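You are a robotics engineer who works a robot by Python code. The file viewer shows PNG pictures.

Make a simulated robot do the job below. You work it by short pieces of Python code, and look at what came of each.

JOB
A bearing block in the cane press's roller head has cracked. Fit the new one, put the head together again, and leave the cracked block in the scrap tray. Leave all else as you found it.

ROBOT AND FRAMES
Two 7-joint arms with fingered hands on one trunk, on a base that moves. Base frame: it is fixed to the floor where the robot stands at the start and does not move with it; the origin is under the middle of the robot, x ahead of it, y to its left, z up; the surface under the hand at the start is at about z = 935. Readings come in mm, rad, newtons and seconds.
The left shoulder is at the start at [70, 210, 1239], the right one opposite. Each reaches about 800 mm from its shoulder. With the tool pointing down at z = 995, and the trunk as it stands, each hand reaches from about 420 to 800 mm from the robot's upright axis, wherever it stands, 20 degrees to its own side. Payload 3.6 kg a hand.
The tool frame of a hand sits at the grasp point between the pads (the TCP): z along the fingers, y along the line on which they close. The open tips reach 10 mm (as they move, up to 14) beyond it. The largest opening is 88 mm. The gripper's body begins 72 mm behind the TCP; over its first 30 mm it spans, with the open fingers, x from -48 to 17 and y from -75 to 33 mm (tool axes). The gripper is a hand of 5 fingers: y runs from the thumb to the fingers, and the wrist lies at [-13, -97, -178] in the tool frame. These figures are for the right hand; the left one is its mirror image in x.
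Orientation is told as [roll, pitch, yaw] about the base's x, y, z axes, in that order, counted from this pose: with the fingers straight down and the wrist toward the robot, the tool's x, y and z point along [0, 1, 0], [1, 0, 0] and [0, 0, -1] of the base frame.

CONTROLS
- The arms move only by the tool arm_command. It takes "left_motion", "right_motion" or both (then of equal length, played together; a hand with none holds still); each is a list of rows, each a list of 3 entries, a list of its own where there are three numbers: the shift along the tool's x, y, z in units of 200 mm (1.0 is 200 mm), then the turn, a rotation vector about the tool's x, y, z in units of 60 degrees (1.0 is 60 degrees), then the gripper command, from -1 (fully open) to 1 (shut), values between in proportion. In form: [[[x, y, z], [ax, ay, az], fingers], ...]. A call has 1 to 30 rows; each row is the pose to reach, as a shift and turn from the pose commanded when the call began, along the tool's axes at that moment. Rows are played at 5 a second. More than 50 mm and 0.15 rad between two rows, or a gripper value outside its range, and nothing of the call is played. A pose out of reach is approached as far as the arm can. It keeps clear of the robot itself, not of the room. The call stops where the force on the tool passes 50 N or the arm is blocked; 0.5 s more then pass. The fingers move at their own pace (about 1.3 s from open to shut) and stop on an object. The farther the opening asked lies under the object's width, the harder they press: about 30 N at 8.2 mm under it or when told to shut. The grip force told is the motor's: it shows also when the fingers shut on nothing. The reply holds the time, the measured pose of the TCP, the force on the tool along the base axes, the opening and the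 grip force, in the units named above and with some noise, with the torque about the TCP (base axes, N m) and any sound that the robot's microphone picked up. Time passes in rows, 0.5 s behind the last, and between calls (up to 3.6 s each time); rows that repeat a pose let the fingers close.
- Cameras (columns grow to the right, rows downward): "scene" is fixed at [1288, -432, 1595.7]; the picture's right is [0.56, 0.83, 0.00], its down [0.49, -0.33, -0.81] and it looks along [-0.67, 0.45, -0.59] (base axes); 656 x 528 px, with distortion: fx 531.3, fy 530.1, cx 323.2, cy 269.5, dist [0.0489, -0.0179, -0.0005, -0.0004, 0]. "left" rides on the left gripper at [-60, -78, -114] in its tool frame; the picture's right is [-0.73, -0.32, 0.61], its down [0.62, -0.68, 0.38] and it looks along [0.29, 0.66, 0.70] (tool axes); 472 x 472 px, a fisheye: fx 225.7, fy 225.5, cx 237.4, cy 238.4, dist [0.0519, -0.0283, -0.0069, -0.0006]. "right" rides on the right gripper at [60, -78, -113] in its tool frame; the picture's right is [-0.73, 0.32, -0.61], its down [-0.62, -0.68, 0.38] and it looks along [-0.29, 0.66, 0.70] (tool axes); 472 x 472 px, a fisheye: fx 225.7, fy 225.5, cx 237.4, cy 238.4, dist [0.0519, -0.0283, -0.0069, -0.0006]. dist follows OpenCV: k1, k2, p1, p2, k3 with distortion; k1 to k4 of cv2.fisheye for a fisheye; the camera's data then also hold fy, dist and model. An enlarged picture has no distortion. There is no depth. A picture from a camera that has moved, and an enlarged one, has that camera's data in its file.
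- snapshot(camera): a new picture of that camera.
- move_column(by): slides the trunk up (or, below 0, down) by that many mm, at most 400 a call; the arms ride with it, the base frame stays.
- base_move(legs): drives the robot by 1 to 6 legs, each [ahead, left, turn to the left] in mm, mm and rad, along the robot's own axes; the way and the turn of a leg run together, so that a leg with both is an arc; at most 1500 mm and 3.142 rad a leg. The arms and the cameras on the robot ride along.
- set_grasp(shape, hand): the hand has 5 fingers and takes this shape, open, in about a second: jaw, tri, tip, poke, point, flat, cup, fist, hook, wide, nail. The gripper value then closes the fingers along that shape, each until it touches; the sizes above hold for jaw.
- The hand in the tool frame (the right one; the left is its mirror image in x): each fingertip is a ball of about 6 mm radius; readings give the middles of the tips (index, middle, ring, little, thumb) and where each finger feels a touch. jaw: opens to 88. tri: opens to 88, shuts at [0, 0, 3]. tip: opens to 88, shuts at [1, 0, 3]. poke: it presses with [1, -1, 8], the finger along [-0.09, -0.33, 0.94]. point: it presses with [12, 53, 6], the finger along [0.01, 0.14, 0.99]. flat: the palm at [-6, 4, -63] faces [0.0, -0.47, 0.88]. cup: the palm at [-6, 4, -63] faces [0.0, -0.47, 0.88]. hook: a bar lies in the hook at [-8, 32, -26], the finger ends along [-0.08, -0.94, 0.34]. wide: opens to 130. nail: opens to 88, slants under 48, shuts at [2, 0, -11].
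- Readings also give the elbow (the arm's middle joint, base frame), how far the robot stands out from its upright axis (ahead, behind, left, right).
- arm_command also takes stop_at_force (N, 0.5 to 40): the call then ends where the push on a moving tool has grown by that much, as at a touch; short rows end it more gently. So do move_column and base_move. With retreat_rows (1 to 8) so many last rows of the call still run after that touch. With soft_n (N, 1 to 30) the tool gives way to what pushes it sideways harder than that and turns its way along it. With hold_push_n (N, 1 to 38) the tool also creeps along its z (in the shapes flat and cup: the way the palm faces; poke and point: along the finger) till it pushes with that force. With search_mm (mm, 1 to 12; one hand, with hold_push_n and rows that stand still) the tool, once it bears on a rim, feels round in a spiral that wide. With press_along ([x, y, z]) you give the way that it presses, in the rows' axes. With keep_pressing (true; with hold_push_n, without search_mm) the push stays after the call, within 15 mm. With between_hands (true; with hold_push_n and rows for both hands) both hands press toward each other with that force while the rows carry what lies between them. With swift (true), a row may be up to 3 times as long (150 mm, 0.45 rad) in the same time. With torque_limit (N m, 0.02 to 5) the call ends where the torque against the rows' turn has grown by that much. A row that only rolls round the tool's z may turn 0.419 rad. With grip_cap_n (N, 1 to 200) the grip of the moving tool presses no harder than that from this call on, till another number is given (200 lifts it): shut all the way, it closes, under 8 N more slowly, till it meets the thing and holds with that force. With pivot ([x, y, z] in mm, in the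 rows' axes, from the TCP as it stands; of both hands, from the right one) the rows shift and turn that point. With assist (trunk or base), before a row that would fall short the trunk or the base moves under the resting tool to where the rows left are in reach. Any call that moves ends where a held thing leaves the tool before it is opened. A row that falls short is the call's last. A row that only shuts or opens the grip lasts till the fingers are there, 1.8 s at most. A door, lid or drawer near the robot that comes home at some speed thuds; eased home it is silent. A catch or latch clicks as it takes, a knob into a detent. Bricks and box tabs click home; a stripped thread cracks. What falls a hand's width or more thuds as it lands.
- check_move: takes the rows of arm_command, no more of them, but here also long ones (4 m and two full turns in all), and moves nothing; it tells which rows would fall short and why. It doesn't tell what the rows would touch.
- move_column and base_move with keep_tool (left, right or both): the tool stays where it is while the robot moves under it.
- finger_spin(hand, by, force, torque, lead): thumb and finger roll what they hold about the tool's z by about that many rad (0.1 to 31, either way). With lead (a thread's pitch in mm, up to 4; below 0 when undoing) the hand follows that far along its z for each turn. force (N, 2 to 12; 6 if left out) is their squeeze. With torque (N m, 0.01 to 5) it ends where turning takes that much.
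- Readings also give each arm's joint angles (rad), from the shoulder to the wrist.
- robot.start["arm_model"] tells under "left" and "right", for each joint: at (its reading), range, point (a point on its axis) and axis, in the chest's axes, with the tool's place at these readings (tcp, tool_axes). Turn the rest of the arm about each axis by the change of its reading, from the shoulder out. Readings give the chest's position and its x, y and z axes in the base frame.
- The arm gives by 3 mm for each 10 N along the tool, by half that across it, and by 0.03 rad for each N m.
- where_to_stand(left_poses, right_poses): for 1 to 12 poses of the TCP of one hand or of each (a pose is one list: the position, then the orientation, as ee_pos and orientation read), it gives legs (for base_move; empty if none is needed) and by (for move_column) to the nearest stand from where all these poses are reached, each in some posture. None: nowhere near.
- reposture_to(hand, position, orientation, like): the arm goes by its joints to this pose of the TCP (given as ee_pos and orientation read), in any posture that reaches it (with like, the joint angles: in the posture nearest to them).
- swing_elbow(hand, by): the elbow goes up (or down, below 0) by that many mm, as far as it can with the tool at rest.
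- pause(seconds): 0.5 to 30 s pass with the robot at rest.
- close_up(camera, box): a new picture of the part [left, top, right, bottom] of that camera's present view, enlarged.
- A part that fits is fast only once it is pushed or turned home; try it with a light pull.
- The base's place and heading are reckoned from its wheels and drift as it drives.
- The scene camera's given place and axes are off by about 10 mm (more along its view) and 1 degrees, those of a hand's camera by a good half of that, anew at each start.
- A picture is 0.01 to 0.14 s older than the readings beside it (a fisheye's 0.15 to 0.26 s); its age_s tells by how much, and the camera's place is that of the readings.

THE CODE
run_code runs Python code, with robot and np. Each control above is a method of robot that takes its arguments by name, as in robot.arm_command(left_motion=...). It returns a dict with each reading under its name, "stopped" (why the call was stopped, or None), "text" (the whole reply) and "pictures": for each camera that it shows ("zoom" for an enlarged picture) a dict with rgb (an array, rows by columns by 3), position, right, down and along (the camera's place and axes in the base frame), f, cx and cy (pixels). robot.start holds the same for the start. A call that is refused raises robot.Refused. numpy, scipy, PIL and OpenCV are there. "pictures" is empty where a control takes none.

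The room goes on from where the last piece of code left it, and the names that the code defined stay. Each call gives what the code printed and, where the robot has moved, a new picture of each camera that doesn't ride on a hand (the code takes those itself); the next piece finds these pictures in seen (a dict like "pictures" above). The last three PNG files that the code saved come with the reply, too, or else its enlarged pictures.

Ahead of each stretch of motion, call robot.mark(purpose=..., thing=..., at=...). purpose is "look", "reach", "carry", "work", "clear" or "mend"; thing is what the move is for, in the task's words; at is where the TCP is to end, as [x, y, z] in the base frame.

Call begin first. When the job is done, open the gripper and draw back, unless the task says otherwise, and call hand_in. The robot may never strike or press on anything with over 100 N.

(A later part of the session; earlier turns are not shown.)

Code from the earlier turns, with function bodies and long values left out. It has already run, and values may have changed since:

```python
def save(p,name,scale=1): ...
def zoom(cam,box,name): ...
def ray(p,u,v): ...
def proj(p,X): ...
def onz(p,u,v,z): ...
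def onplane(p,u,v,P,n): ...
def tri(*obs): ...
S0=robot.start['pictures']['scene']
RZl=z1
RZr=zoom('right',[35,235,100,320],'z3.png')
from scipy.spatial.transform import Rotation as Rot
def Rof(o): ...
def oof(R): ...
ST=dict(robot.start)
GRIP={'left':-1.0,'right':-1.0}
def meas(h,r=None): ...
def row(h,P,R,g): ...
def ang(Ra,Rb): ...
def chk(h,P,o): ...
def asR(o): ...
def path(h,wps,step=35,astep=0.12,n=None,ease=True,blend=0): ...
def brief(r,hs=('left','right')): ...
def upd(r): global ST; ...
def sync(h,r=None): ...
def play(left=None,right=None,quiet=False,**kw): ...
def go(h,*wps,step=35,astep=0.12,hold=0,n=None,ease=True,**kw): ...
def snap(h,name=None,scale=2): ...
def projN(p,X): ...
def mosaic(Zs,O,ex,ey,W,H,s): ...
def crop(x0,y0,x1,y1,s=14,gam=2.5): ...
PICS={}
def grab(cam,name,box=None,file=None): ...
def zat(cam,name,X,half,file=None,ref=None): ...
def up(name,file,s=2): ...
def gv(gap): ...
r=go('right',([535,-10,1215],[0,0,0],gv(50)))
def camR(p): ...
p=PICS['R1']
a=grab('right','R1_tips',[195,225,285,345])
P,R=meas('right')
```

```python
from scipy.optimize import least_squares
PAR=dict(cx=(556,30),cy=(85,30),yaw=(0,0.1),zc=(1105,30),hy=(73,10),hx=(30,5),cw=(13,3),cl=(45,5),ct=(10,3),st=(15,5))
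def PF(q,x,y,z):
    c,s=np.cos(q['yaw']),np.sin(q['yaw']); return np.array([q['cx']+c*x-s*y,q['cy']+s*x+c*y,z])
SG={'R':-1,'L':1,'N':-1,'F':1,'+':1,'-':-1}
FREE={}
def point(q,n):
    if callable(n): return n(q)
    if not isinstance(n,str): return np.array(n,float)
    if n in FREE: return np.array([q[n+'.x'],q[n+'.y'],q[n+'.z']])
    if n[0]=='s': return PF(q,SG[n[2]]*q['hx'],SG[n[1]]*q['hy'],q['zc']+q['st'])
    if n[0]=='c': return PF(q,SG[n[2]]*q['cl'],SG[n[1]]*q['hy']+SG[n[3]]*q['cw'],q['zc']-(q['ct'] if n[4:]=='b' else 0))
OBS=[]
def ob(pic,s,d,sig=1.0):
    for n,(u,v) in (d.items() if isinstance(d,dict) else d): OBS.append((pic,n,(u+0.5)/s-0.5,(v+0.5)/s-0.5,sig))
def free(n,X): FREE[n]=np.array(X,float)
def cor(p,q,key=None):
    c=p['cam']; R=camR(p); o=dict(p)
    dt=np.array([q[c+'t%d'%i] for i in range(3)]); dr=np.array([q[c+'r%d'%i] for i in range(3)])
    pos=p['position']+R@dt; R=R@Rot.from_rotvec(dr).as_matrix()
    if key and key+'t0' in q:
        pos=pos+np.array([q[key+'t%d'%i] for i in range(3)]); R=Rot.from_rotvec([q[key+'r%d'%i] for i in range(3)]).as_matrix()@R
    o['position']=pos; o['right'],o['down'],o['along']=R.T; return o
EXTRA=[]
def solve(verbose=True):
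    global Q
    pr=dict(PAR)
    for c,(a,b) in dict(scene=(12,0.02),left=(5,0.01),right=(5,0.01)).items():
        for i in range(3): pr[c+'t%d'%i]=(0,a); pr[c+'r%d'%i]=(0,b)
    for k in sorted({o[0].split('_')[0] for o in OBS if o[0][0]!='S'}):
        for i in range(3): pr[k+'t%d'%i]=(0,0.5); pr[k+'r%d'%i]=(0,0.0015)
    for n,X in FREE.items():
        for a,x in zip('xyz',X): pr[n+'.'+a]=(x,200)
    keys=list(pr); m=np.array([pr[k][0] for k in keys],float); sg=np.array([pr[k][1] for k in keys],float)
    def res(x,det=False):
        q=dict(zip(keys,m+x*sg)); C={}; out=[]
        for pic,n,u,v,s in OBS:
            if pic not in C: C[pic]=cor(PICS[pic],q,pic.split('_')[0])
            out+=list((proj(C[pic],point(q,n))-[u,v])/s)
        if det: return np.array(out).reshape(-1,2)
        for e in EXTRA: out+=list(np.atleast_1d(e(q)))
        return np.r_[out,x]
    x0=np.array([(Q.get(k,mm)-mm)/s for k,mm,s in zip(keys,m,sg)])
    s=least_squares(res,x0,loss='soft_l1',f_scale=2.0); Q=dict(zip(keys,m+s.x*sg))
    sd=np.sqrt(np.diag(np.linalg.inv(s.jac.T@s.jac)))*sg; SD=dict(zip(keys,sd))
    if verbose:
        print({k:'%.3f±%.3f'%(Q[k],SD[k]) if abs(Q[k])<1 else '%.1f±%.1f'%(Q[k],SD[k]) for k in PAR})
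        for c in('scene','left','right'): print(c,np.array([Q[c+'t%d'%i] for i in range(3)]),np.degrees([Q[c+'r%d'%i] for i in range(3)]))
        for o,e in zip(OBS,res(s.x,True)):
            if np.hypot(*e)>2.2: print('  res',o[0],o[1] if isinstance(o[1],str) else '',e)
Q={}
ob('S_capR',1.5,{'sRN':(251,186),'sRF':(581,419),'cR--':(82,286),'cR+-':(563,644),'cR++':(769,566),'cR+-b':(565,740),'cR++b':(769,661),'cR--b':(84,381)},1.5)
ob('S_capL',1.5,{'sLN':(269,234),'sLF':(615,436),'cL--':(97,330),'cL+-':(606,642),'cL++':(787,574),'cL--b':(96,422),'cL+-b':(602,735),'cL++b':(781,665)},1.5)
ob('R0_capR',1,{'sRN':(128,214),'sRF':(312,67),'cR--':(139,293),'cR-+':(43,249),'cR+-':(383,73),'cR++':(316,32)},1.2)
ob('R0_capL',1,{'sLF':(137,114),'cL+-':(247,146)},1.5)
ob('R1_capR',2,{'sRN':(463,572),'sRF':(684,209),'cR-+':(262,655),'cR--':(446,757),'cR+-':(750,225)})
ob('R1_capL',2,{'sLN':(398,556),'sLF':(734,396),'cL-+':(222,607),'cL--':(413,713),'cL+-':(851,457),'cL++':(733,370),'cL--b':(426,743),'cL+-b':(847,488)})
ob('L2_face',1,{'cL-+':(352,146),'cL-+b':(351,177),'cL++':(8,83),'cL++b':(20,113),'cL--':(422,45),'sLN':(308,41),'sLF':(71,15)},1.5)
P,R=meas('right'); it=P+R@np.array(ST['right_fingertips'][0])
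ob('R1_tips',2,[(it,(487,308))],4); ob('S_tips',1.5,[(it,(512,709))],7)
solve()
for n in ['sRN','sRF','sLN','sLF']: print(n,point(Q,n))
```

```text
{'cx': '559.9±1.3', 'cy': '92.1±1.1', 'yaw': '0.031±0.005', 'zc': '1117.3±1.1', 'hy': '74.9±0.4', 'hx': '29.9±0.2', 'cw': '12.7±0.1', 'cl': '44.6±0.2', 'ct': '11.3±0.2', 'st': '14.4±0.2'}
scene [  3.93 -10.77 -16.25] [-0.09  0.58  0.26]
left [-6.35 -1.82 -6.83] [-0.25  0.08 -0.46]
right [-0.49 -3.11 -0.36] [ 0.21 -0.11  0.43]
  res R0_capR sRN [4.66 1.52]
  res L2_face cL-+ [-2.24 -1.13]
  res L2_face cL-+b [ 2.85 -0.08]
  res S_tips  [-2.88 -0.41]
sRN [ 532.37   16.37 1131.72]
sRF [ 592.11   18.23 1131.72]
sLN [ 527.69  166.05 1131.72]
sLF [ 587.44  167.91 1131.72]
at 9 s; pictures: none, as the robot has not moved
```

```python
def chkp(h,wps):
    t=robot.check_move(**{h+'_motion':[row(h,w[0],asR(w[1]),-1) for w in wps]})['text']
    return t.split('\n')[0]
for P in ([532,16,1125],[588,168,1125],[558,167,1070],[562,17,1085],[795,-174,970],[750,0,980],[550,-120,945],[850,-270,980]):
    for y in (-0.8,0,0.8,1.6):
        print(P,y,chkp('right',[(P,[0,0,y])])[:260])
```

```text
[532, 16, 1125] -0.8 every row is in reach
[532, 16, 1125] 0 every row is in reach
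[532, 16, 1125] 0.8 every row is in reach
[532, 16, 1125] 1.6 right hand would fall short: row 1 (row 1: joint 7 at its end (1 is at the shoulder); short by 33.0 mm and 0.576 rad; another posture of the arm reaches the last pose; with assist the robot looks for a place from which the rows are in reach)
[588, 168, 1125] -0.8 right hand would fall short: row 1 (row 1: the arm would meet the robot's body; short by 59.0 mm and 0.227 rad; no clear posture reaches the last pose from here; it does with the base 71.0 mm ahead and 71.0 to the left and the trunk moved by 150.0; it does wit
[588, 168, 1125] 0 every row is in reach
[588, 168, 1125] 0.8 every row is in reach
[588, 168, 1125] 1.6 right hand would fall short: row 1 (row 1: joint 7 at its end (1 is at the shoulder); short by 77.0 mm and 0.593 rad; the last pose is in reach with the trunk moved by 50.0 mm; with assist the robot looks for a place from which the rows are in reach)
[558, 167, 1070] -0.8 right hand would fall short: row 1 (row 1: the arm would meet the robot's body; short by 54.0 mm and 0.192 rad; no clear posture reaches the last pose from here; it does with the base 71.0 mm ahead and 71.0 to the left; it does with the tool turned by [0.524, 
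[558, 167, 1070] 0 every row is in reach
[558, 167, 1070] 0.8 every row is in reach
[558, 167, 1070] 1.6 right hand would fall short: row 1 (row 1: joint 7 at its end (1 is at the shoulder); short by 76.0 mm and 0.541 rad; another posture of the arm reaches the last pose; with assist the robot looks for a place from which the rows are in reach)
[562, 17, 1085] -0.8 every row is in reach
[562, 17, 1085] 0 every row is in reach
[562, 17, 1085] 0.8 every row is in reach
[562, 17, 1085] 1.6 right hand would fall short: row 1 (row 1: joint 7 at its end (1 is at the shoulder); short by 51.0 mm and 0.611 rad; another posture of the arm reaches the last pose; with assist the robot looks for a place from which the rows are in reach)
[795, -174, 970] -0.8 right hand would fall short: row 1 (row 1: the arm is stretched; short by 74.0 mm and 0.157 rad; no clear posture reaches the last pose from here; it does with the base 200.0 mm ahead and 0.0 to the left; with assist the robot looks for a place from which the 
[795, -174, 970] 0 right hand would fall short: row 1 (row 1: the arm is stretched; short by 48.0 mm and 0.0 rad; no clear posture reaches the last pose from here; it does with the base 100.0 mm ahead and 0.0 to the left; with assist the robot looks for a place from which the ro
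[795, -174, 970] 0.8 right hand would fall short: row 1 (row 1: joint 7 at its end (1 is at the shoulder); short by 146.0 mm and 0.297 rad; no clear posture reaches the last pose from here; it does with the base 200.0 mm ahead and 0.0 to the left; with assist the robot looks for a
[795, -174, 970] 1.6 right hand would fall short: row 1 (row 1: joint 7 at its end (1 is at the shoulder); short by 226.0 mm and 0.925 rad; no clear posture reaches the last pose from here; it does with the base 200.0 mm ahead and 0.0 to the left; with assist the robot looks for a
[750, 0, 980] -0.8 right hand would fall short: row 1 (row 1: the arm is stretched; short by 69.0 mm and 0.175 rad; no clear posture reaches the last pose from here; it does with the base 200.0 mm ahead and 0.0 to the left; with assist the robot looks for a place from which the 
[750, 0, 980] 0 right hand would fall short: row 1 (row 1: the arm is stretched; short by 24.0 mm and 0.0 rad; no clear posture reaches the last pose from here; it does with the base 100.0 mm ahead and 0.0 to the left; with assist the robot looks for a place from which the ro
[750, 0, 980] 0.8 right hand would fall short: row 1 (row 1: joint 7 at its end (1 is at the shoulder); short by 80.0 mm and 0.209 rad; no clear posture reaches the last pose from here; it does with the base 100.0 mm ahead and 0.0 to the left; with assist the robot looks for a 
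[750, 0, 980] 1.6 right hand would fall short: row 1 (row 1: joint 7 at its end (1 is at the shoulder); short by 165.0 mm and 0.838 rad; no clear posture reaches the last pose from here; it does with the base 200.0 mm ahead and 0.0 to the left; with assist the robot looks for a
[550, -120, 945] -0.8 every row is in reach
[550, -120, 945] 0 every row is in reach
[550, -120, 945] 0.8 every row is in reach
[550, -120, 945] 1.6 right hand would fall short: row 1 (row 1: joint 7 at its end (1 is at the shoulder); short by 122.0 mm and 0.663 rad; another posture of the arm reaches the last pose; with assist the robot looks for a place from which the rows are in reach)
[850, -270, 980] -0.8 right hand would fall short: row 1 (row 1: the arm is stretched; short by 139.0 mm and 0.227 rad; no clear posture reaches the last pose from here; it does with the base 200.0 mm ahead and 0.0 to the left; with assist the robot looks for a place from which the
[850, -270, 980] 0 right hand would fall short: row 1 (row 1: joint 7 at its end (1 is at the shoulder); short by 122.0 mm and 0.0 rad; no clear posture reaches the last pose from here; it does with the base 200.0 mm ahead and 0.0 to the left; with assist the robot looks for a p
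[850, -270, 980] 0.8 right hand would fall short: row 1 (row 1: joint 7 at its end (1 is at the shoulder); short by 218.0 mm and 0.367 rad; no clear posture reaches the last pose from here; it does with the base 200.0 mm ahead and 0.0 to the left; with assist the robot looks for a
[850, -270, 980] 1.6 right hand would fall short: row 1 (row 1: joint 7 at its end (1 is at the shoulder); short by 292.0 mm and 0.995 rad; no clear posture reaches the last pose from here; it does with the base 300.0 mm ahead and 0.0 to the left; with assist the robot looks for a
at 9 s; pictures: scene
```

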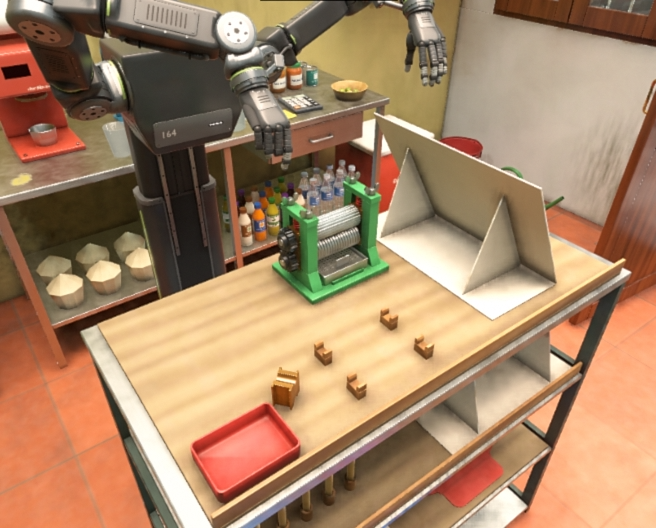

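```python
AM=robot.start['arm_model']
def rodr(a,t):
    K=np.array([[0,-a[2],a[1]],[a[2],0,-a[0]],[-a[1],a[0],0]]); return np.eye(3)+np.sin(t)*K+(1-np.cos(t))*K@K
def fk(h,q,full=False):
    m=AM[h]; R=np.eye(3); t=np.zeros(3); pts=[];axs=[]
    for i in range(7):
        a=np.array(m['axis'][i]); a=a/np.linalg.norm(a); p=np.array(m['point'][i])
        pts.append(R@p+t); axs.append(R@a)
        Ri=rodr(a,q[i]-m['at'][i]); t=R@(p-Ri@p)+t; R=R@Ri
    P=R@np.array(m['tcp'])+t; Rt=R@np.array(m['tool_axes']).T
    return (P,Rt,np.array(pts),np.array(axs)) if full else (P,Rt)
def ik(h,P,R,q0,it=80,center=0.05):
    lo,hi=np.array(AM[h]['range']).T; q=np.clip(np.array(q0,float),lo,hi)
    for k in range(it):
        p,r,pts,axs=fk(h,q,True)
        e=np.r_[(P-p)/300,Rot.from_matrix(R@r.T).as_rotvec()]
        J=np.vstack([np.cross(axs,p-pts).T/300,axs.T])
        Ji=J.T@np.linalg.inv(J@J.T+1e-3*np.eye(6))
        u=(q-(lo+hi)/2)/((hi-lo)/2); g=-center*np.sign(u)*abs(u)**5*3*(k<it-15)
        dq=Ji@e+(np.eye(7)-Ji@J)@g; n=abs(dq).max(); 
        if n>0.3: dq*=0.3/n
        q=np.clip(q+dq,lo,hi)
    p,r,pts,axs=fk(h,q,True)
    return q,np.linalg.norm(P-p)+300*ang(R,r),np.minimum(q-lo,hi-q).min(),pts[3]
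ch=np.array(ST['chest position']); CA=np.array(ST['chest axes']).T
P,R=fk('right',ST['right_joint angles']); print(ch+CA@P,oof(CA@R))
rng=np.random.default_rng(0)
lo,hi=np.array(AM['right']['range']).T
def sols(P,R,chest,n=14):
    out=[]
    for i in range(n):
        q,e,mg,el=ik('right',np.array(P)-chest,R,rng.uniform(lo,hi))
        if e<1.5 and not any(abs(q-o[0]).max()<0.5 for o in out): out.append((q,mg,el+chest))
    return sorted(out,key=lambda o:-o[1])
for chest in ([100,0,1239],[100,0,1380]):
    print('chest',chest)
    for P,y in [([532,16,1125],0),([558,167,1070],1.6),([550,-120,945],1.6),([795,-174,970],0.75)]:
        print(P,y)
        for q,mg,el in sols(P,Rof([0,0,y]),np.array(chest,float)): print('    ',q,round(mg,2),el.round())
print(onz(cor(PICS['R1'],Q),135/2,735/2,250),onz(cor(PICS['R1'],Q),200/2,830/2,250),onz(cor(PICS['R1'],Q),135/2,735/2,350))
print(onz(cor(PICS['R1'],Q),200/2,735/2,935),onz(cor(PICS['R1'],Q),543/2,860/2,935))
```

```text
[ 533.91  -10.85 1215.04] [-0. -0. -0.]
chest [100, 0, 1239]
[532, 16, 1125] 0
     [ 2.29  0.24 -2.03  2.1  -1.73  1.15 -1.27] 0.26 [ 403. -258. 1431.]
[558, 167, 1070] 1.6
     [ 1.53  0.07 -1.49  1.4   1.71 -1.02 -0.32] 0.39 [ 475. -204. 1229.]
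     [ 2.02 -0.05 -2.15  1.4  -0.49  0.57  2.4 ] 0.35 [ 448. -170. 1358.]
     [ 1.75  0.06 -1.78  1.4  -1.11  0.8   2.73] 0.27 [ 471. -200. 1289.]
[550, -120, 945] 1.6
     [ 1.27  0.89 -1.56  1.81  1.82 -0.93 -0.86] 0.48 [ 374. -431. 1177.]
     [ 1.21  0.89 -1.48  1.81 -1.36  0.97  2.3 ] 0.45 [ 371. -430. 1166.]
[795, -174, 970] 0.75
     [ 1.32  0.44 -1.33  0.79  1.63 -0.93 -0.53] 0.49 [ 449. -316. 1174.]
     [ 1.48  0.44 -1.78  0.79 -1.1   0.77  2.55] 0.45 [ 455. -317. 1209.]
     [ 1.19  0.38 -0.94  0.79 -1.83  1.07  2.59] 0.35 [ 445. -304. 1145.]
     [ 1.14  0.35 -0.8   0.79  1.2  -1.12 -0.57] 0.3 [ 444. -297. 1136.]
     [ 1.58 -0.28  2.03  0.79  1.91  1.1   1.67] 0.12 [ 469. -151. 1229.]
chest [100, 0, 1380]
[532, 16, 1125] 0
     [ 1.94  0.14 -2.18  2.09 -2.16  1.18 -0.99] 0.23 [ 459. -231. 1477.]
     [ 1.87  0.19 -2.12  2.09  0.95 -1.26  2.09] 0.16 [ 464. -244. 1457.]
[558, 167, 1070] 1.6
     [ 1.19  0.04 -1.48  1.3   1.45 -0.94 -0.45] 0.45 [ 453. -196. 1268.]
     [ 1.39  0.04 -1.76  1.3  -1.42  0.73  2.69] 0.31 [ 468. -193. 1319.]
     [ 1.79 -0.18 -2.37  1.3  -0.25  0.36  2.07] 0.19 [ 462. -135. 1424.]
[550, -120, 945] 1.6
     [ 1.02  0.75 -1.61  1.52 -1.34  0.75  2.02] 0.66 [ 375. -398. 1251.]
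     [ 0.77  0.72 -1.23  1.52  1.58 -0.95 -1.09] 0.47 [ 347. -392. 1208.]
[795, -174, 970] 0.75
[311.4   46.03 250.  ] [ 192.87 -167.08  250.  ] [325.33  46.53 350.  ]
[437.55   5.59 935.  ] [ 447.33 -383.62  935.  ]
at 9 s; pictures: none, as the robot has not moved
```

```python
TASK=[([532,16,1125],0),([532,16,1180],0),([528,166,1180],0),([588,168,1125],0),([588,168,1180],0),([558,167,1070],1.6),([558,167,1190],1.6),([562,17,1180],1.6),([550,-120,945],1.6),([550,-200,945],0),([560,92,1070],0),([752,5,985],0),([798,-170,970],0.75),([835,-245,975],0.4)]
qs=[1.3,0.3,-1.5,1.4,1.7,-1.0,0.3]
for chest in ([50,0,1239],[70,0,1239],[90,0,1239],[70,0,1300],[90,0,1300],[70,0,1340],[70,30,1280],[70,-30,1280]):
    o=[]
    for P,y in TASK:
        q,e,mg,el=ik('right',np.array(P)-np.array(chest,float),Rof([0,0,y]),qs); o.append('%.2f'%mg if e<1.5 else 'X%.0f'%e)
    print(chest,o)
a=grab('right','R1_base',[20,330,140,450]); up('R1_base','z1.png')
a=grab('left','L2_base',[380,200,472,400]); up('L2_base','z2.png')
grab('left','L2',file='z3.png');
```

```text
[50, 0, 1239] ['0.23', '0.22', '0.16', '0.17', '0.15', '0.34', '0.20', '0.20', '0.36', '0.27', '0.23', '0.39', 'X36', 'X66']
[70, 0, 1239] ['0.23', '0.22', '0.17', '0.18', '0.15', '0.37', '0.24', '0.23', '0.38', '0.24', '0.22', '0.35', 'X8', 'X36']
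[90, 0, 1239] ['0.23', '0.21', '0.17', '0.18', '0.16', '0.39', '0.27', '0.25', '0.41', '0.22', '0.22', '0.32', '0.44', 'X7']
[70, 0, 1300] ['0.22', '0.23', '0.19', '0.18', '0.18', '0.41', '0.31', '0.30', '0.43', '0.30', '0.20', '0.42', 'X29', 'X60']
[90, 0, 1300] ['0.22', '0.23', '0.19', '0.18', '0.18', '0.44', '0.34', '0.32', '0.45', '0.28', '0.20', '0.38', '0.29', 'X26']
[70, 0, 1340] ['0.20', '0.23', '0.18', '0.18', '0.18', '0.42', '0.35', '0.34', '0.45', '0.36', '0.18', '0.37', 'X47', 'X81']
[70, 30, 1280] ['0.22', '0.22', '0.21', '0.20', '0.20', '0.40', '0.29', '0.26', '0.39', '0.34', '0.22', '0.40', 'X23', 'X52']
[70, -30, 1280] ['0.23', '0.23', '0.11', '0.09', '0.08', '0.33', '0.28', '0.29', '0.43', '0.23', '0.20', '0.34', 'X20', 'X47']
at 9 s; pictures: z1.png, z2.png, z3.png
```

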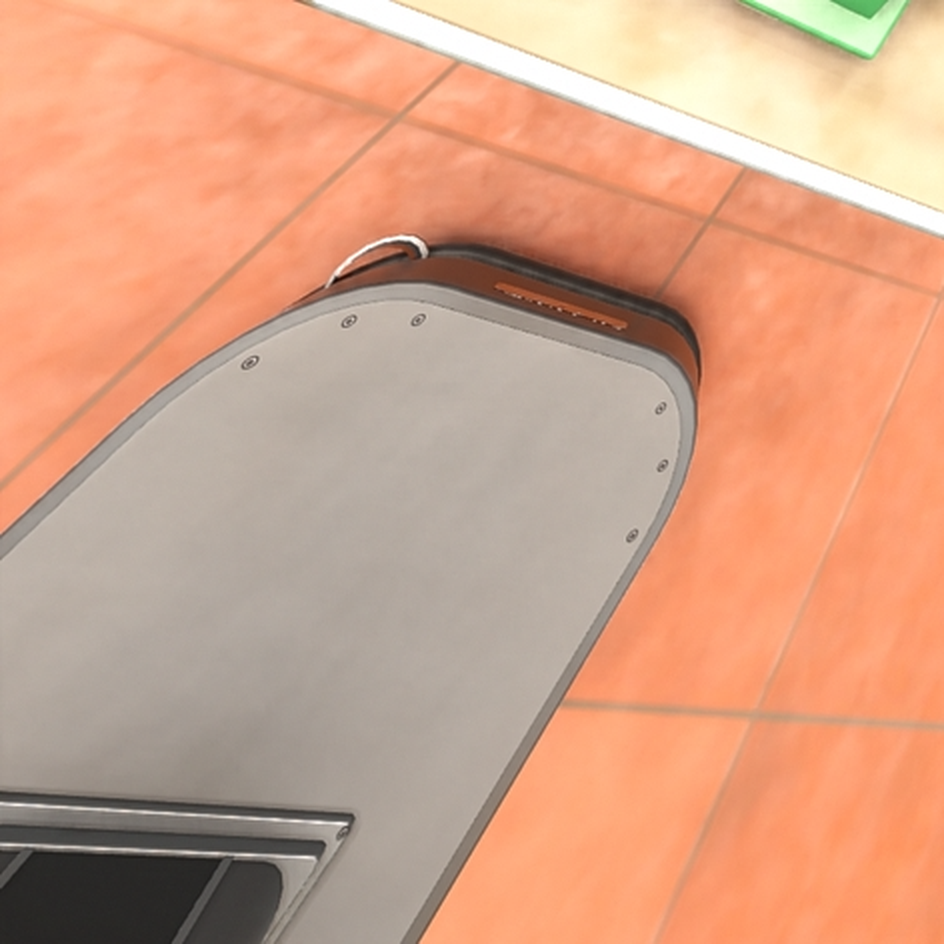

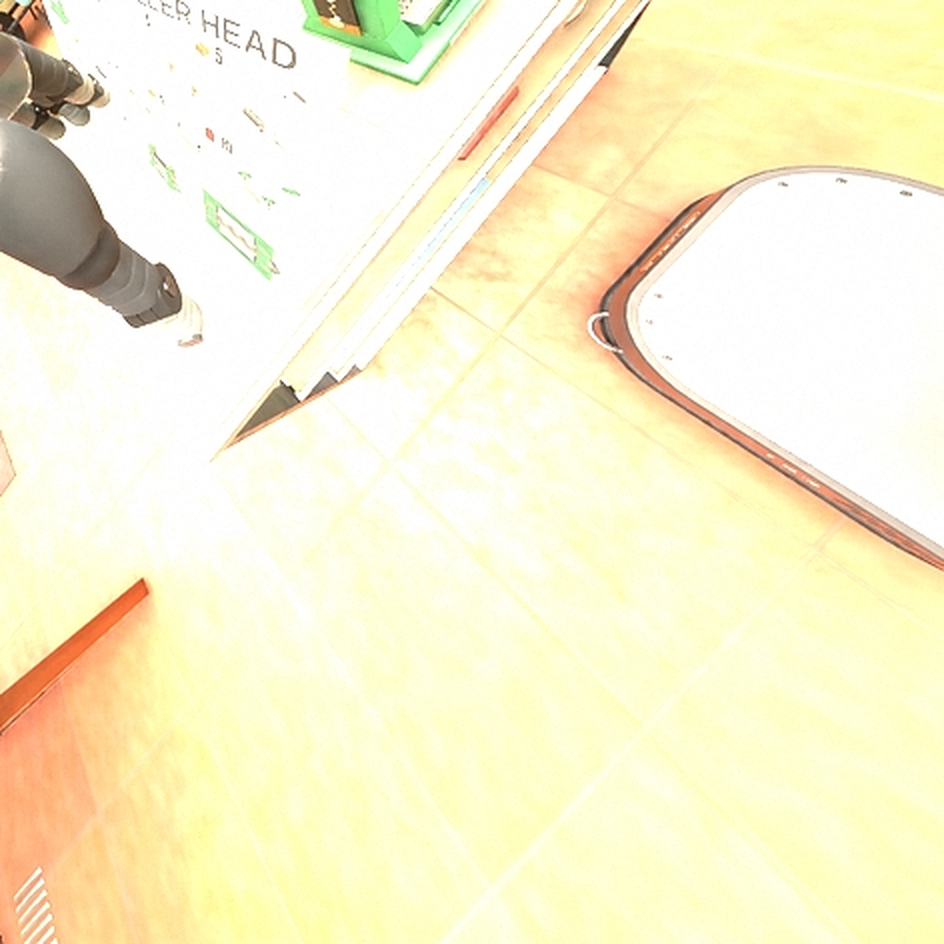

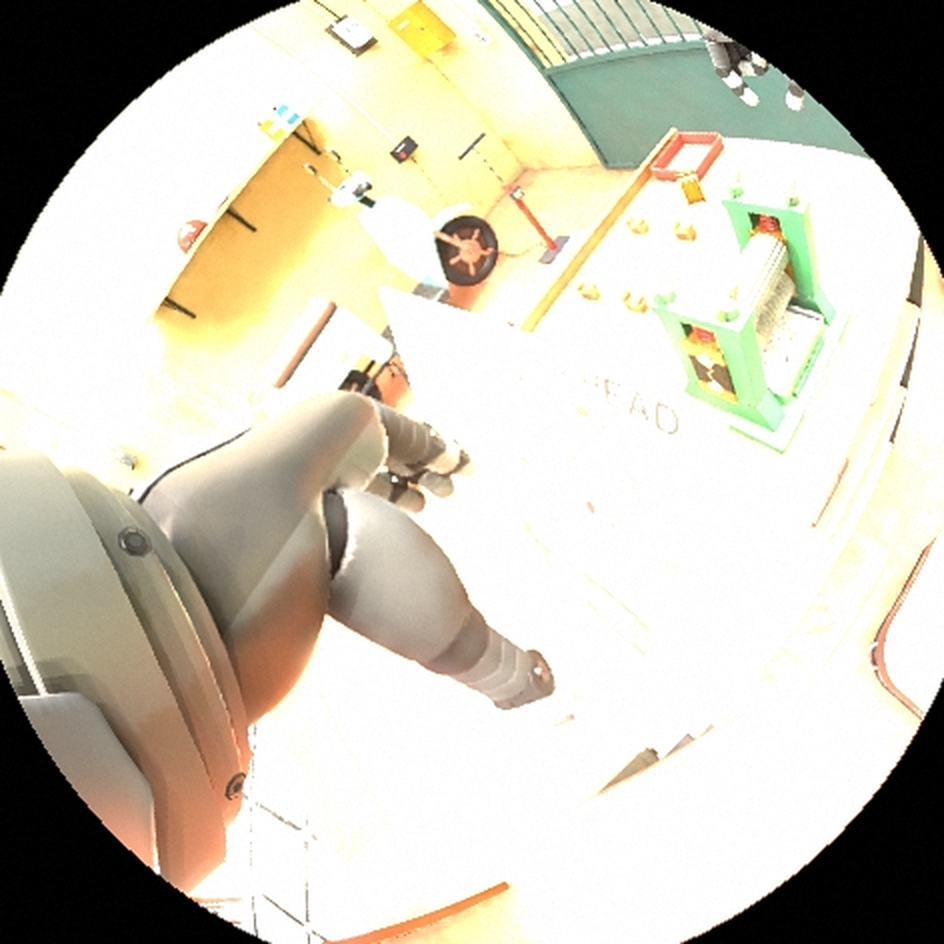

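```python
def C(n): return cor(PICS[n],Q,n.split('_')[0])
A=C('R1_base');B=C('L2_base')
print('screw',tri((A,418/2,320/2),(B,658/2,296/2)),tri((A,660/2,408/2),(B,783/2,184/2)))
print('label',tri((A,497/2,288/2),(B,642/2,270/2)))
print('hoop',tri((A,410/2,238/2),(B,597/2,316/2)))
for z in (40,80,120): print(z,onz(A,560/2,268/2,z),onz(B,645/2,250/2,z),onz(B,589/2,330/2,z))
for z in (100,150,200,250): print('shelf',z,onz(B,480/2,228/2,z))
print('edge',onz(A,600/2,113/2,935))
```

```text
screw (array([194.7, 106.4, 254. ]), [0.6, 0.6]) (array([ 184.2, -142.1,  261.5]), [0.5, 0.5])
label (array([220.4,  70.5, 216.3]), [1.2, 1.2])
hoop (array([218.7, 174.5, 157.5]), [3.1, 3.1])
40 [212.03  29.56  40.  ] [216.05 -11.69  40.  ] [197.21 189.11  40.  ]
80 [219.78  30.24  80.  ] [220.24  -0.74  80.  ] [201.97 194.12  80.  ]
120 [227.54  30.91 120.  ] [224.44  10.2  120.  ] [206.72 199.13 120.  ]
shelf 100 [423.26 129.79 100.  ]
shelf 150 [420.74 138.64 150.  ]
shelf 200 [418.22 147.48 200.  ]
shelf 250 [415.7  156.33 250.  ]
edge [430.49  73.34 935.  ]
at 9 s; pictures: none, as the robot has not moved
```

```python
for chest in ([100,0,1239],[110,0,1239],[120,0,1239],[110,0,1280],[120,0,1280],[120,25,1260],[130,25,1280]):
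    o=[]
    for P,y in TASK:
        q,e,mg,el=ik('right',np.array(P)-np.array(chest,float),Rof([0,0,y]),qs); o.append('%.2f'%mg if e<1.5 else 'X%.0f'%e)
    print(chest,o)
print(robot.where_to_stand(right_poses=[list(map(float,P))+[0,0,y] for P,y in TASK[1:2]+TASK[2:4]+TASK[5:]])['text'])
for P,y in TASK: print(P,y,ik('right',np.array(P)-np.array([115,10,1260.]),Rof([0,0,y]),qs)[0],ik('right',np.array(P)-np.array([115,10,1260.]),Rof([0,0,y]),qs)[3]+[115,10,1260])
```

```text
[100, 0, 1239] ['0.23', '0.21', '0.17', '0.18', '0.16', '0.41', '0.28', '0.26', '0.42', '0.20', '0.22', '0.31', '0.45', '0.41']
[110, 0, 1239] ['0.23', '0.21', '0.17', '0.18', '0.16', '0.42', '0.30', '0.27', '0.42', '0.19', '0.22', '0.30', '0.47', '0.52']
[120, 0, 1239] ['0.23', '0.21', '0.17', '0.18', '0.16', '0.43', '0.31', '0.28', '0.43', '0.17', '0.22', '0.29', '0.48', '0.52']
[110, 0, 1280] ['0.22', '0.23', '0.19', '0.18', '0.18', '0.44', '0.34', '0.32', '0.46', '0.23', '0.20', '0.32', '0.51', '0.47']
[120, 0, 1280] ['0.22', '0.23', '0.18', '0.18', '0.18', '0.45', '0.36', '0.33', '0.47', '0.21', '0.20', '0.31', '0.52', '0.58']
[120, 25, 1260] ['0.22', '0.21', '0.20', '0.21', '0.19', '0.44', '0.33', '0.30', '0.44', '0.22', '0.22', '0.31', '0.49', '0.54']
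[130, 25, 1280] ['0.21', '0.22', '0.21', '0.20', '0.20', '0.46', '0.37', '0.33', '0.47', '0.23', '0.20', '0.31', '0.52', '0.58']
legs: [[150.0, -75.0, 0.0], [0.0, 0.0, 0.524]]
by: 100.0
[532, 16, 1125] 0 [ 2.25  0.26 -2.03  2.18  1.33 -1.19  1.96] [ 425.96 -254.74 1440.46]
[532, 16, 1180] 0 [ 2.37  0.3  -1.97  2.14  1.5  -1.2   1.82] [ 400.37 -265.66 1467.66]
[528, 166, 1180] 0 [ 2.33 -0.18 -1.89  1.67  1.65 -1.22  1.82] [ 403.79 -120.19 1458.15]
[588, 168, 1125] 0 [ 2.08 -0.19 -1.94  1.52  1.45 -1.22  1.75] [ 444.91 -117.69 1397.44]
[588, 168, 1180] 0 [ 2.21 -0.17 -1.91  1.48  1.6  -1.23  1.65] [ 426.57 -120.93 1429.54]
[558, 167, 1070] 1.6 [ 1.5   0.12 -1.52  1.5   1.66 -0.98 -0.27] [ 489.27 -209.68 1239.87]
[558, 167, 1190] 1.6 [ 1.76  0.1  -1.47  1.44  1.91 -1.08 -0.28] [ 483.73 -204.31 1322.22]
[562, 17, 1180] 1.6 [ 1.75  0.56 -1.49  1.76  2.   -1.11 -0.42] [ 452.2  -339.88 1311.26]
[550, -120, 945] 1.6 [ 1.09  0.92 -1.4   1.85  1.72 -0.97 -0.86] [ 368.82 -428.32 1168.83]
[550, -200, 945] 0 [ 1.1   1.13 -1.57  2.28  0.49 -1.19  1.38] [ 322.46 -465.92 1189.34]
[560, 92, 1070] 0 [ 2.05  0.01 -2.03  1.89  1.24 -1.2   1.99] [ 460.5  -176.64 1389.58]
[752, 5, 985] 0 [ 1.45  0.22 -1.71  1.24  0.89 -1.1   1.25] [ 485.01 -238.92 1219.57]
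[798, -170, 970] 0.75 [ 1.23  0.48 -1.24  0.87  1.53 -0.92 -0.51] [ 453.77 -318.79 1175.48]
[835, -245, 975] 0.4 [ 1.27  0.45 -1.21  0.64  1.43 -0.87 -0.33] [ 460.32 -310.26 1185.95]
at 9 s; pictures: scene
```

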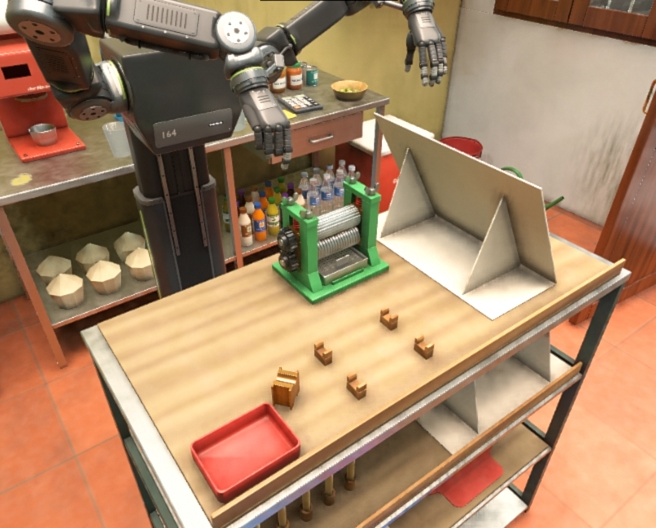

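```python
def Rz(a): return Rot.from_euler('z',a).as_matrix()
cur=np.array(ST['robot x, y, heading'])
def test_stand(dx,dy,th,dz,task):
    out=[]
    for P,y in task:
        Pl=Rz(-th)@(np.array(P,float)-[dx,dy,dz]); Pl=Rz(cur[2])@Pl+[cur[0],cur[1],0]
        w=robot.where_to_stand(right_poses=[list(map(float,Pl))+[0,0,float(y-th+cur[2])]])
        ok=(w.get('legs')==[] and w.get('by')==0)
        q,e,mg,el=ik('right',Rz(-th)@(np.array(P,float)-[dx,dy,1239+dz]),Rof([0,0,y-th]),qs)
        out.append(('' if ok else 'NO')+('%.2f'%mg if e<1.5 else 'X%.0f'%e))
    print((dx,dy,th,dz),out)
for c in [(115,10,0,20),(90,-20,0.25,40),(100,-30,0.35,60),(100,0,0.35,60),(110,-40,0.45,80),(80,-20,0.45,60)]: test_stand(*c,TASK)
```

```text
(115, 10, 0, 20) ['0.23', '0.22', '0.19', '0.19', '0.18', '0.44', '0.33', '0.30', '0.44', '0.22', '0.22', 'NO0.31', 'NO0.49', 'NO0.54']
(90, -20, 0.25, 40) ['0.16', '0.16', '0.17', '0.18', '0.17', '0.46', '0.36', '0.33', '0.56', '0.19', '0.17', 'NO0.29', 'NO0.57', 'NO0.62']
(100, -30, 0.35, 60) ['0.12', '0.13', '0.17', '0.17', '0.16', '0.49', '0.39', '0.35', '0.52', '0.15', '0.14', '0.26', 'NO0.66', 'NO0.70']
(100, 0, 0.35, 60) ['0.09', '0.10', '0.18', '0.17', '0.17', '0.49', '0.39', '0.33', '0.53', '0.16', '0.12', '0.27', 'NO0.66', 'NO0.70']
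(110, -40, 0.45, 80) ['0.08', '0.10', '0.16', '0.15', '0.15', '0.51', '0.42', '0.38', '0.47', '0.12', '0.10', '0.23', 'NO0.78', 'NO0.80']
(80, -20, 0.45, 60) ['0.06', '0.06', '0.16', '0.15', '0.15', '0.48', '0.38', '0.32', '0.54', '0.16', '0.10', '0.27', 'NO0.68', 'NO0.72']
at 9 s; pictures: scene
```

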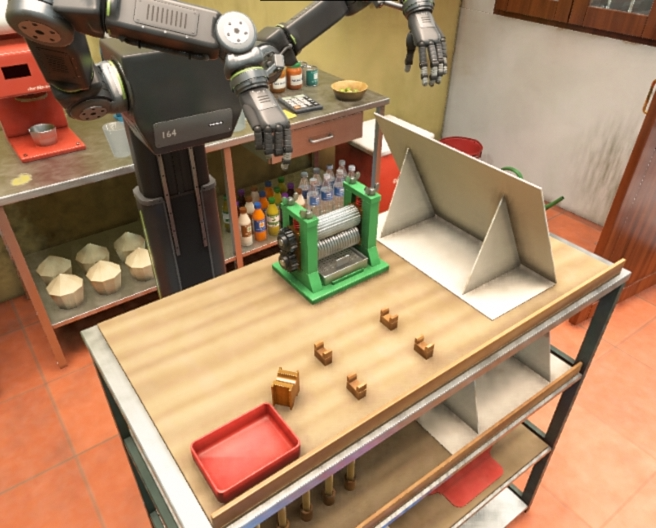

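```python
def test_stand2(dx,dy,th,dz,task):
    out=[]
    for P,y in task:
        Pl=Rz(-th)@(np.array(P,float)-[dx,dy,dz]); Pl=Rz(cur[2])@Pl+[cur[0],cur[1],0]
        t=chkp('right',[(Pl,[0,0,y-th+cur[2]])])
        out.append('ok' if 'every row' in t else 'post' if 'another posture' in t else t[40:170])
    print((dx,dy,th,dz),out)
for c in [(115,10,0,20),(110,0,0.15,40),(100,-20,0.25,40)]: test_stand2(*c,TASK)
```

```text
(115, 10, 0, 20) ['ok', 'ok', 'ok', 'ok', 'ok', 'post', 'post', 'post', 'post', 'ok', 'ok', 'ok', 'post', 'post']
(110, 0, 0.15, 40) ['ok', 'ok', 'ok', 'ok', 'ok', 'post', 'post', 'post', 'post', 'ok', 'ok', 'ok', 'post', 'post']
(100, -20, 0.25, 40) ['ok', 'ok', 'ok', 'ok', 'ok', 'post', 'post', 'post', 'post', 'ok', 'ok', 'ok', 'post', 'post']
at 9 s; pictures: scene
```

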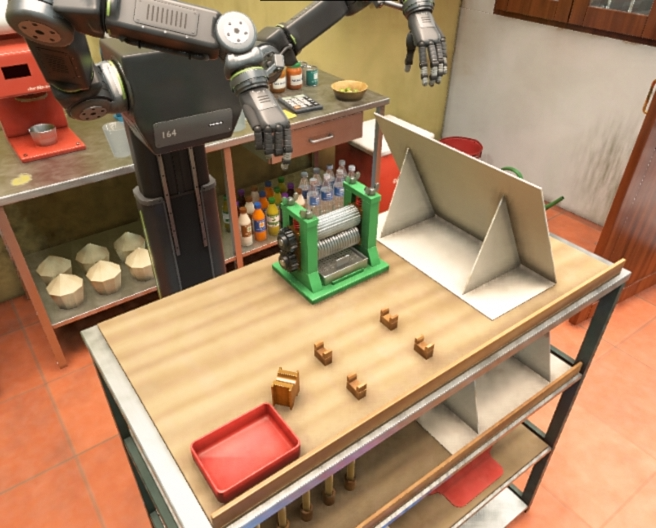

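```python
robot.mark(purpose='reach',thing='roller head of the cane press',at=[537,-10,1213])
r=upd(robot.base_move(legs=[[112,0,0.1]],keep_tool='both')); print(r['text'])
sync('left');sync('right')
p=grab('right','R2')
zat('right','R2_capR',point(Q,'sRN')+[30,0,-15],55,ref=p); up('R2_capR','z2.png')
zat('right','R2_capL',point(Q,'sLN')+[30,0,-15],45,ref=p); up('R2_capL','z3.png')
for n in ['sRN','sRF']: print(n,2*proj(C('R2_capR'),point(Q,n)))
for n in ['sLN','sLF']: print(n,2*proj(C('R2_capL'),point(Q,n)))
```

```text
t: 11.8
left_ee_pos: [451.2, 389.6, 1270.1]
left_orientation: [0.004, 0.0, -0.303]
left_force: [-0.7, 0.4, 0.2]
left_ft_torque: [-0.06, 0.0, -0.01]
left_finger_gap: 87.7
left_gripper_force: 0.1
left_shape: jaw
left_fingertips: [[-5.3, 49.4, 2.1], [9.3, 49.3, 3.5], [23.3, 50.6, -0.1], [35.7, 48.1, -16.0], [-0.3, -50.2, 0.1]]
left_joint angles: [0.606, 1.894, -0.045, 2.073, 2.053, -1.274, 0.089]
left_elbow: [104.2, 509.3, 1334.4]
right_ee_pos: [537.6, -12.5, 1213.0]
right_orientation: [0.002, -0.007, 0.002]
right_force: [-0.7, -1.0, 0.3]
right_ft_torque: [0.02, 0.02, -0.02]
right_finger_gap: 49.4
right_gripper_force: 0.0
right_shape: tip
right_fingertips: [[-0.2, 31.4, 3.4], [-7.8, -3.2, -40.0], [-20.5, -6.5, -47.4], [-30.9, -7.6, -52.4], [-0.4, -32.6, 3.2]]
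right_joint angles: [2.604, 0.476, -2.073, 2.183, -1.459, 1.176, -1.468]
right_elbow: [369.4, -300.1, 1477.6]
trunk travel left (down, up): [-776.0, 164.0]
robot x, y, heading: [109.3, 7.0, 0.097]
stands out: [469.0, 267.0, 577.0, 397.0]
chest position: [113.4, 7.4, 1239.7]
chest axes: [[0.9953, 0.0965, -0.0019], [-0.0965, 0.9953, -0.0011], [0.0018, 0.0013, 1.0]]
sRN [450.46 637.01]
sRF [677.3  268.04]
sLN [446.83 618.53]
sLF [759.61 469.65]
at 12 s; pictures: scene, z2.png, z3.png
```

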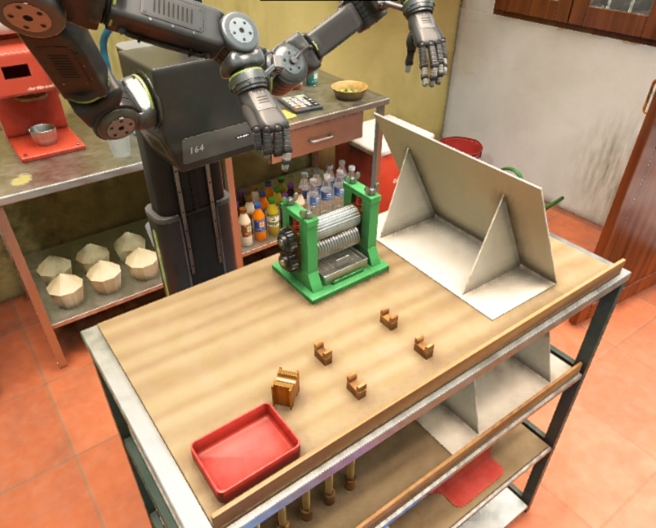

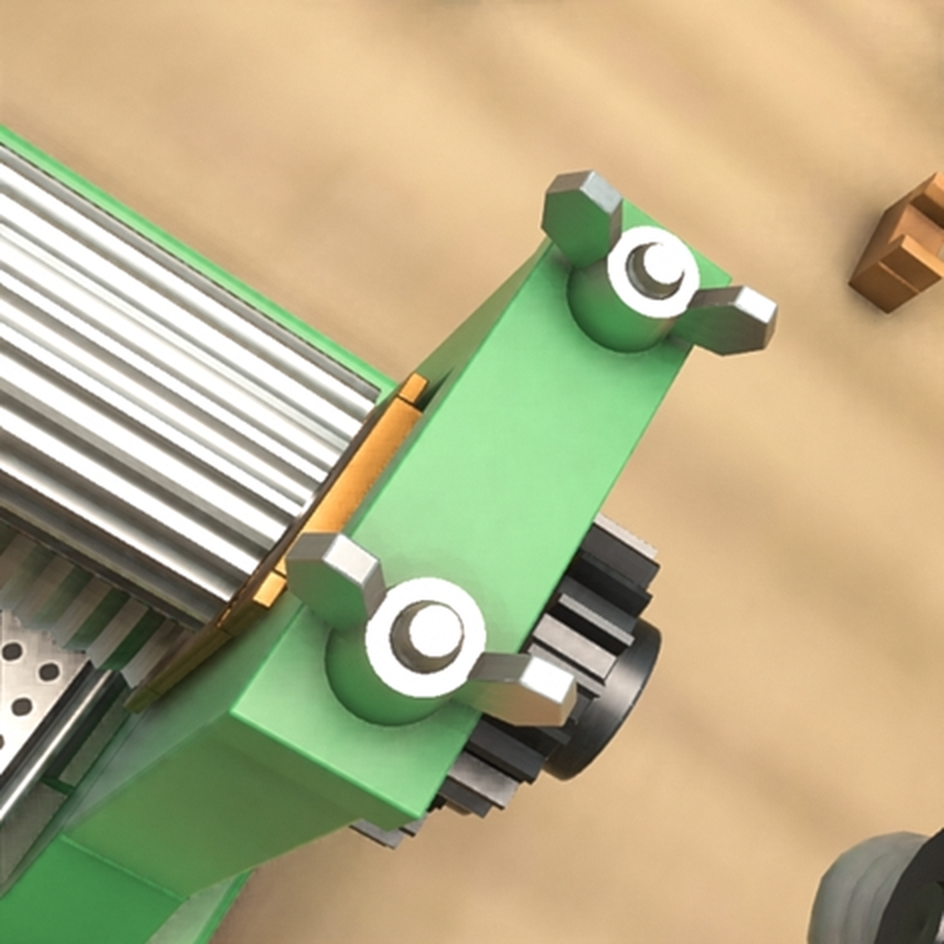

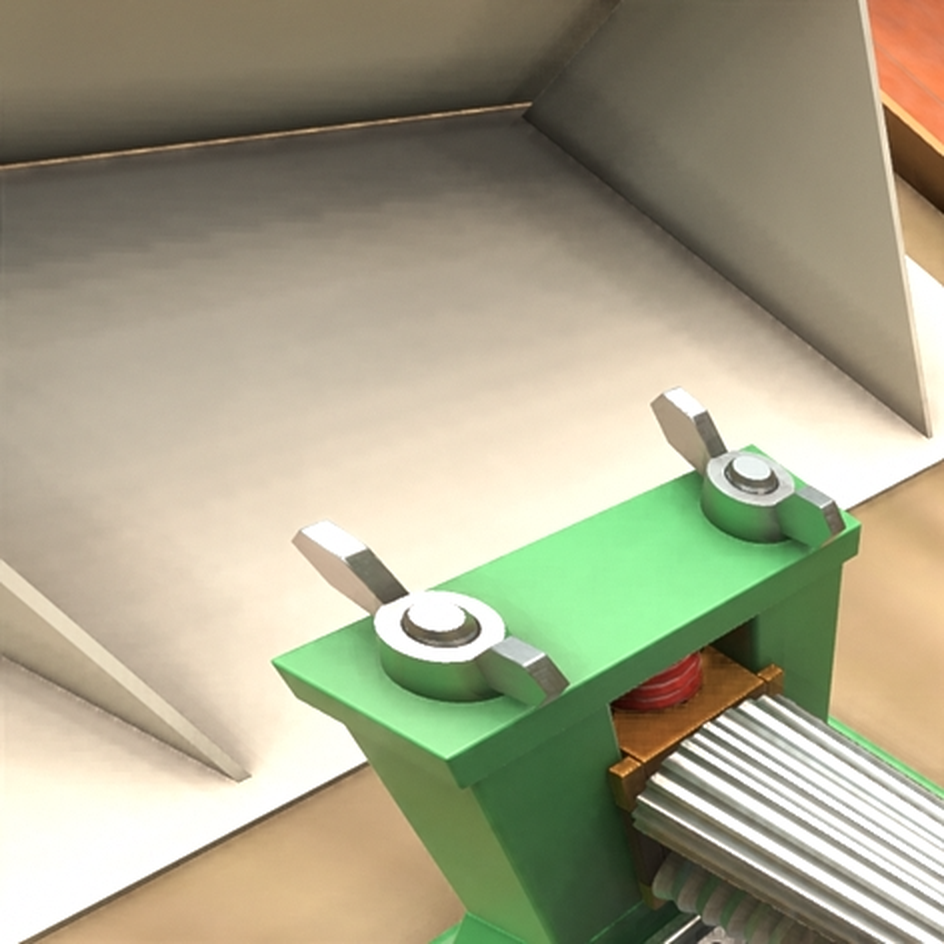

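```python
PRE={'R0','R1','L0','L1','L2'}
_cor=cor
def cor(p,q,key=None):
    o=_cor(p,q,key)
    if key in PRE and 'dx' in q:
        R=Rz(q['dth']); c=np.array([110,0,0.])
        o['position']=R@(o['position']-c)+c+[q['dx'],q['dy'],0]
        for k in('right','down','along'): o[k]=R@o[k]
    return o
PAR.update(dx=(0,3),dy=(0,3),dth=(0,0.004))
ob('R2_capR',2,{'sRN':(437,629),'sRF':(662,261),'cR-+':(232,713),'cR--':(420,818),'cR+-':(731,279)})
ob('R2_capL',2,{'sLN':(437,614),'sLF':(751,466),'cL-+':(271,662),'cL--':(447,762),'cL+-':(861,523),'cL++':(752,444),'cL--b':(458,789),'cL+-b':(857,553)})
solve()
for n in ['sRN','sRF','sLN','sLF']: print(n,point(Q,n))
s=point(Q,'sRN'); yaw=Q['yaw']
robot.mark(purpose='reach',thing='wing nut, right near',at=[float(s[0]),float(s[1]),1126])
r=go('right',([s[0],s[1],1162],[0,0,yaw],gv(34)),step=20,hold=1)
print(r['right_fingertips'])
p=grab('right','R3')
zat('right','R3_capR',s+[10,0,10],60,ref=p); up('R3_capR','z2.png')
zat('right','R3_capL',point(Q,'sLN')+[30,0,-15],50,ref=p); up('R3_capL','z3.png')
```

```text
{'cx': '559.7±1.3', 'cy': '92.3±1.1', 'yaw': '0.034±0.005', 'zc': '1117.1±1.1', 'hy': '74.9±0.4', 'hx': '29.9±0.2', 'cw': '12.7±0.1', 'cl': '44.7±0.2', 'ct': '11.2±0.2', 'st': '14.5±0.2', 'dx': '0.145±0.774', 'dy': '0.958±1.106', 'dth': '0.002±0.002'}
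scene [  7.14 -10.26 -17.45] [-0.08  0.41  0.18]
left [-5.63 -2.41 -7.66] [-0.24  0.1  -0.51]
right [ 0.37 -1.97 -0.92] [0.28 0.07 0.39]
  res R0_capR sRN [4.95 1.44]
  res L2_face cL-+ [-2.08 -1.15]
  res L2_face cL-+b [ 2.97 -0.17]
  res S_tips  [-2.99 -0.43]
sRN [ 532.36   16.34 1131.64]
sRF [ 592.19   18.37 1131.64]
sLN [ 527.29  166.15 1131.64]
sLF [ 587.11  168.17 1131.64]
t=13.8 stopped=None
 right pos [529.2, 17.7, 1164.6] ori [0.002, 0.003, 0.03] F [-0.2, -0.8, 0.0] T [0.01, -0.02, -0.01] gap 33.6 gf 0.1
 right joints allow a turn about the tool's z of: [1.396, -1.222]
[[-0.1, 23.3, 3.2], [-6.6, -2.6, -40.3], [-21.6, -5.5, -45.9], [-30.6, -6.9, -52.6], [0.2, -23.7, 2.4]]
at 14 s; pictures: scene, z2.png, z3.png
```

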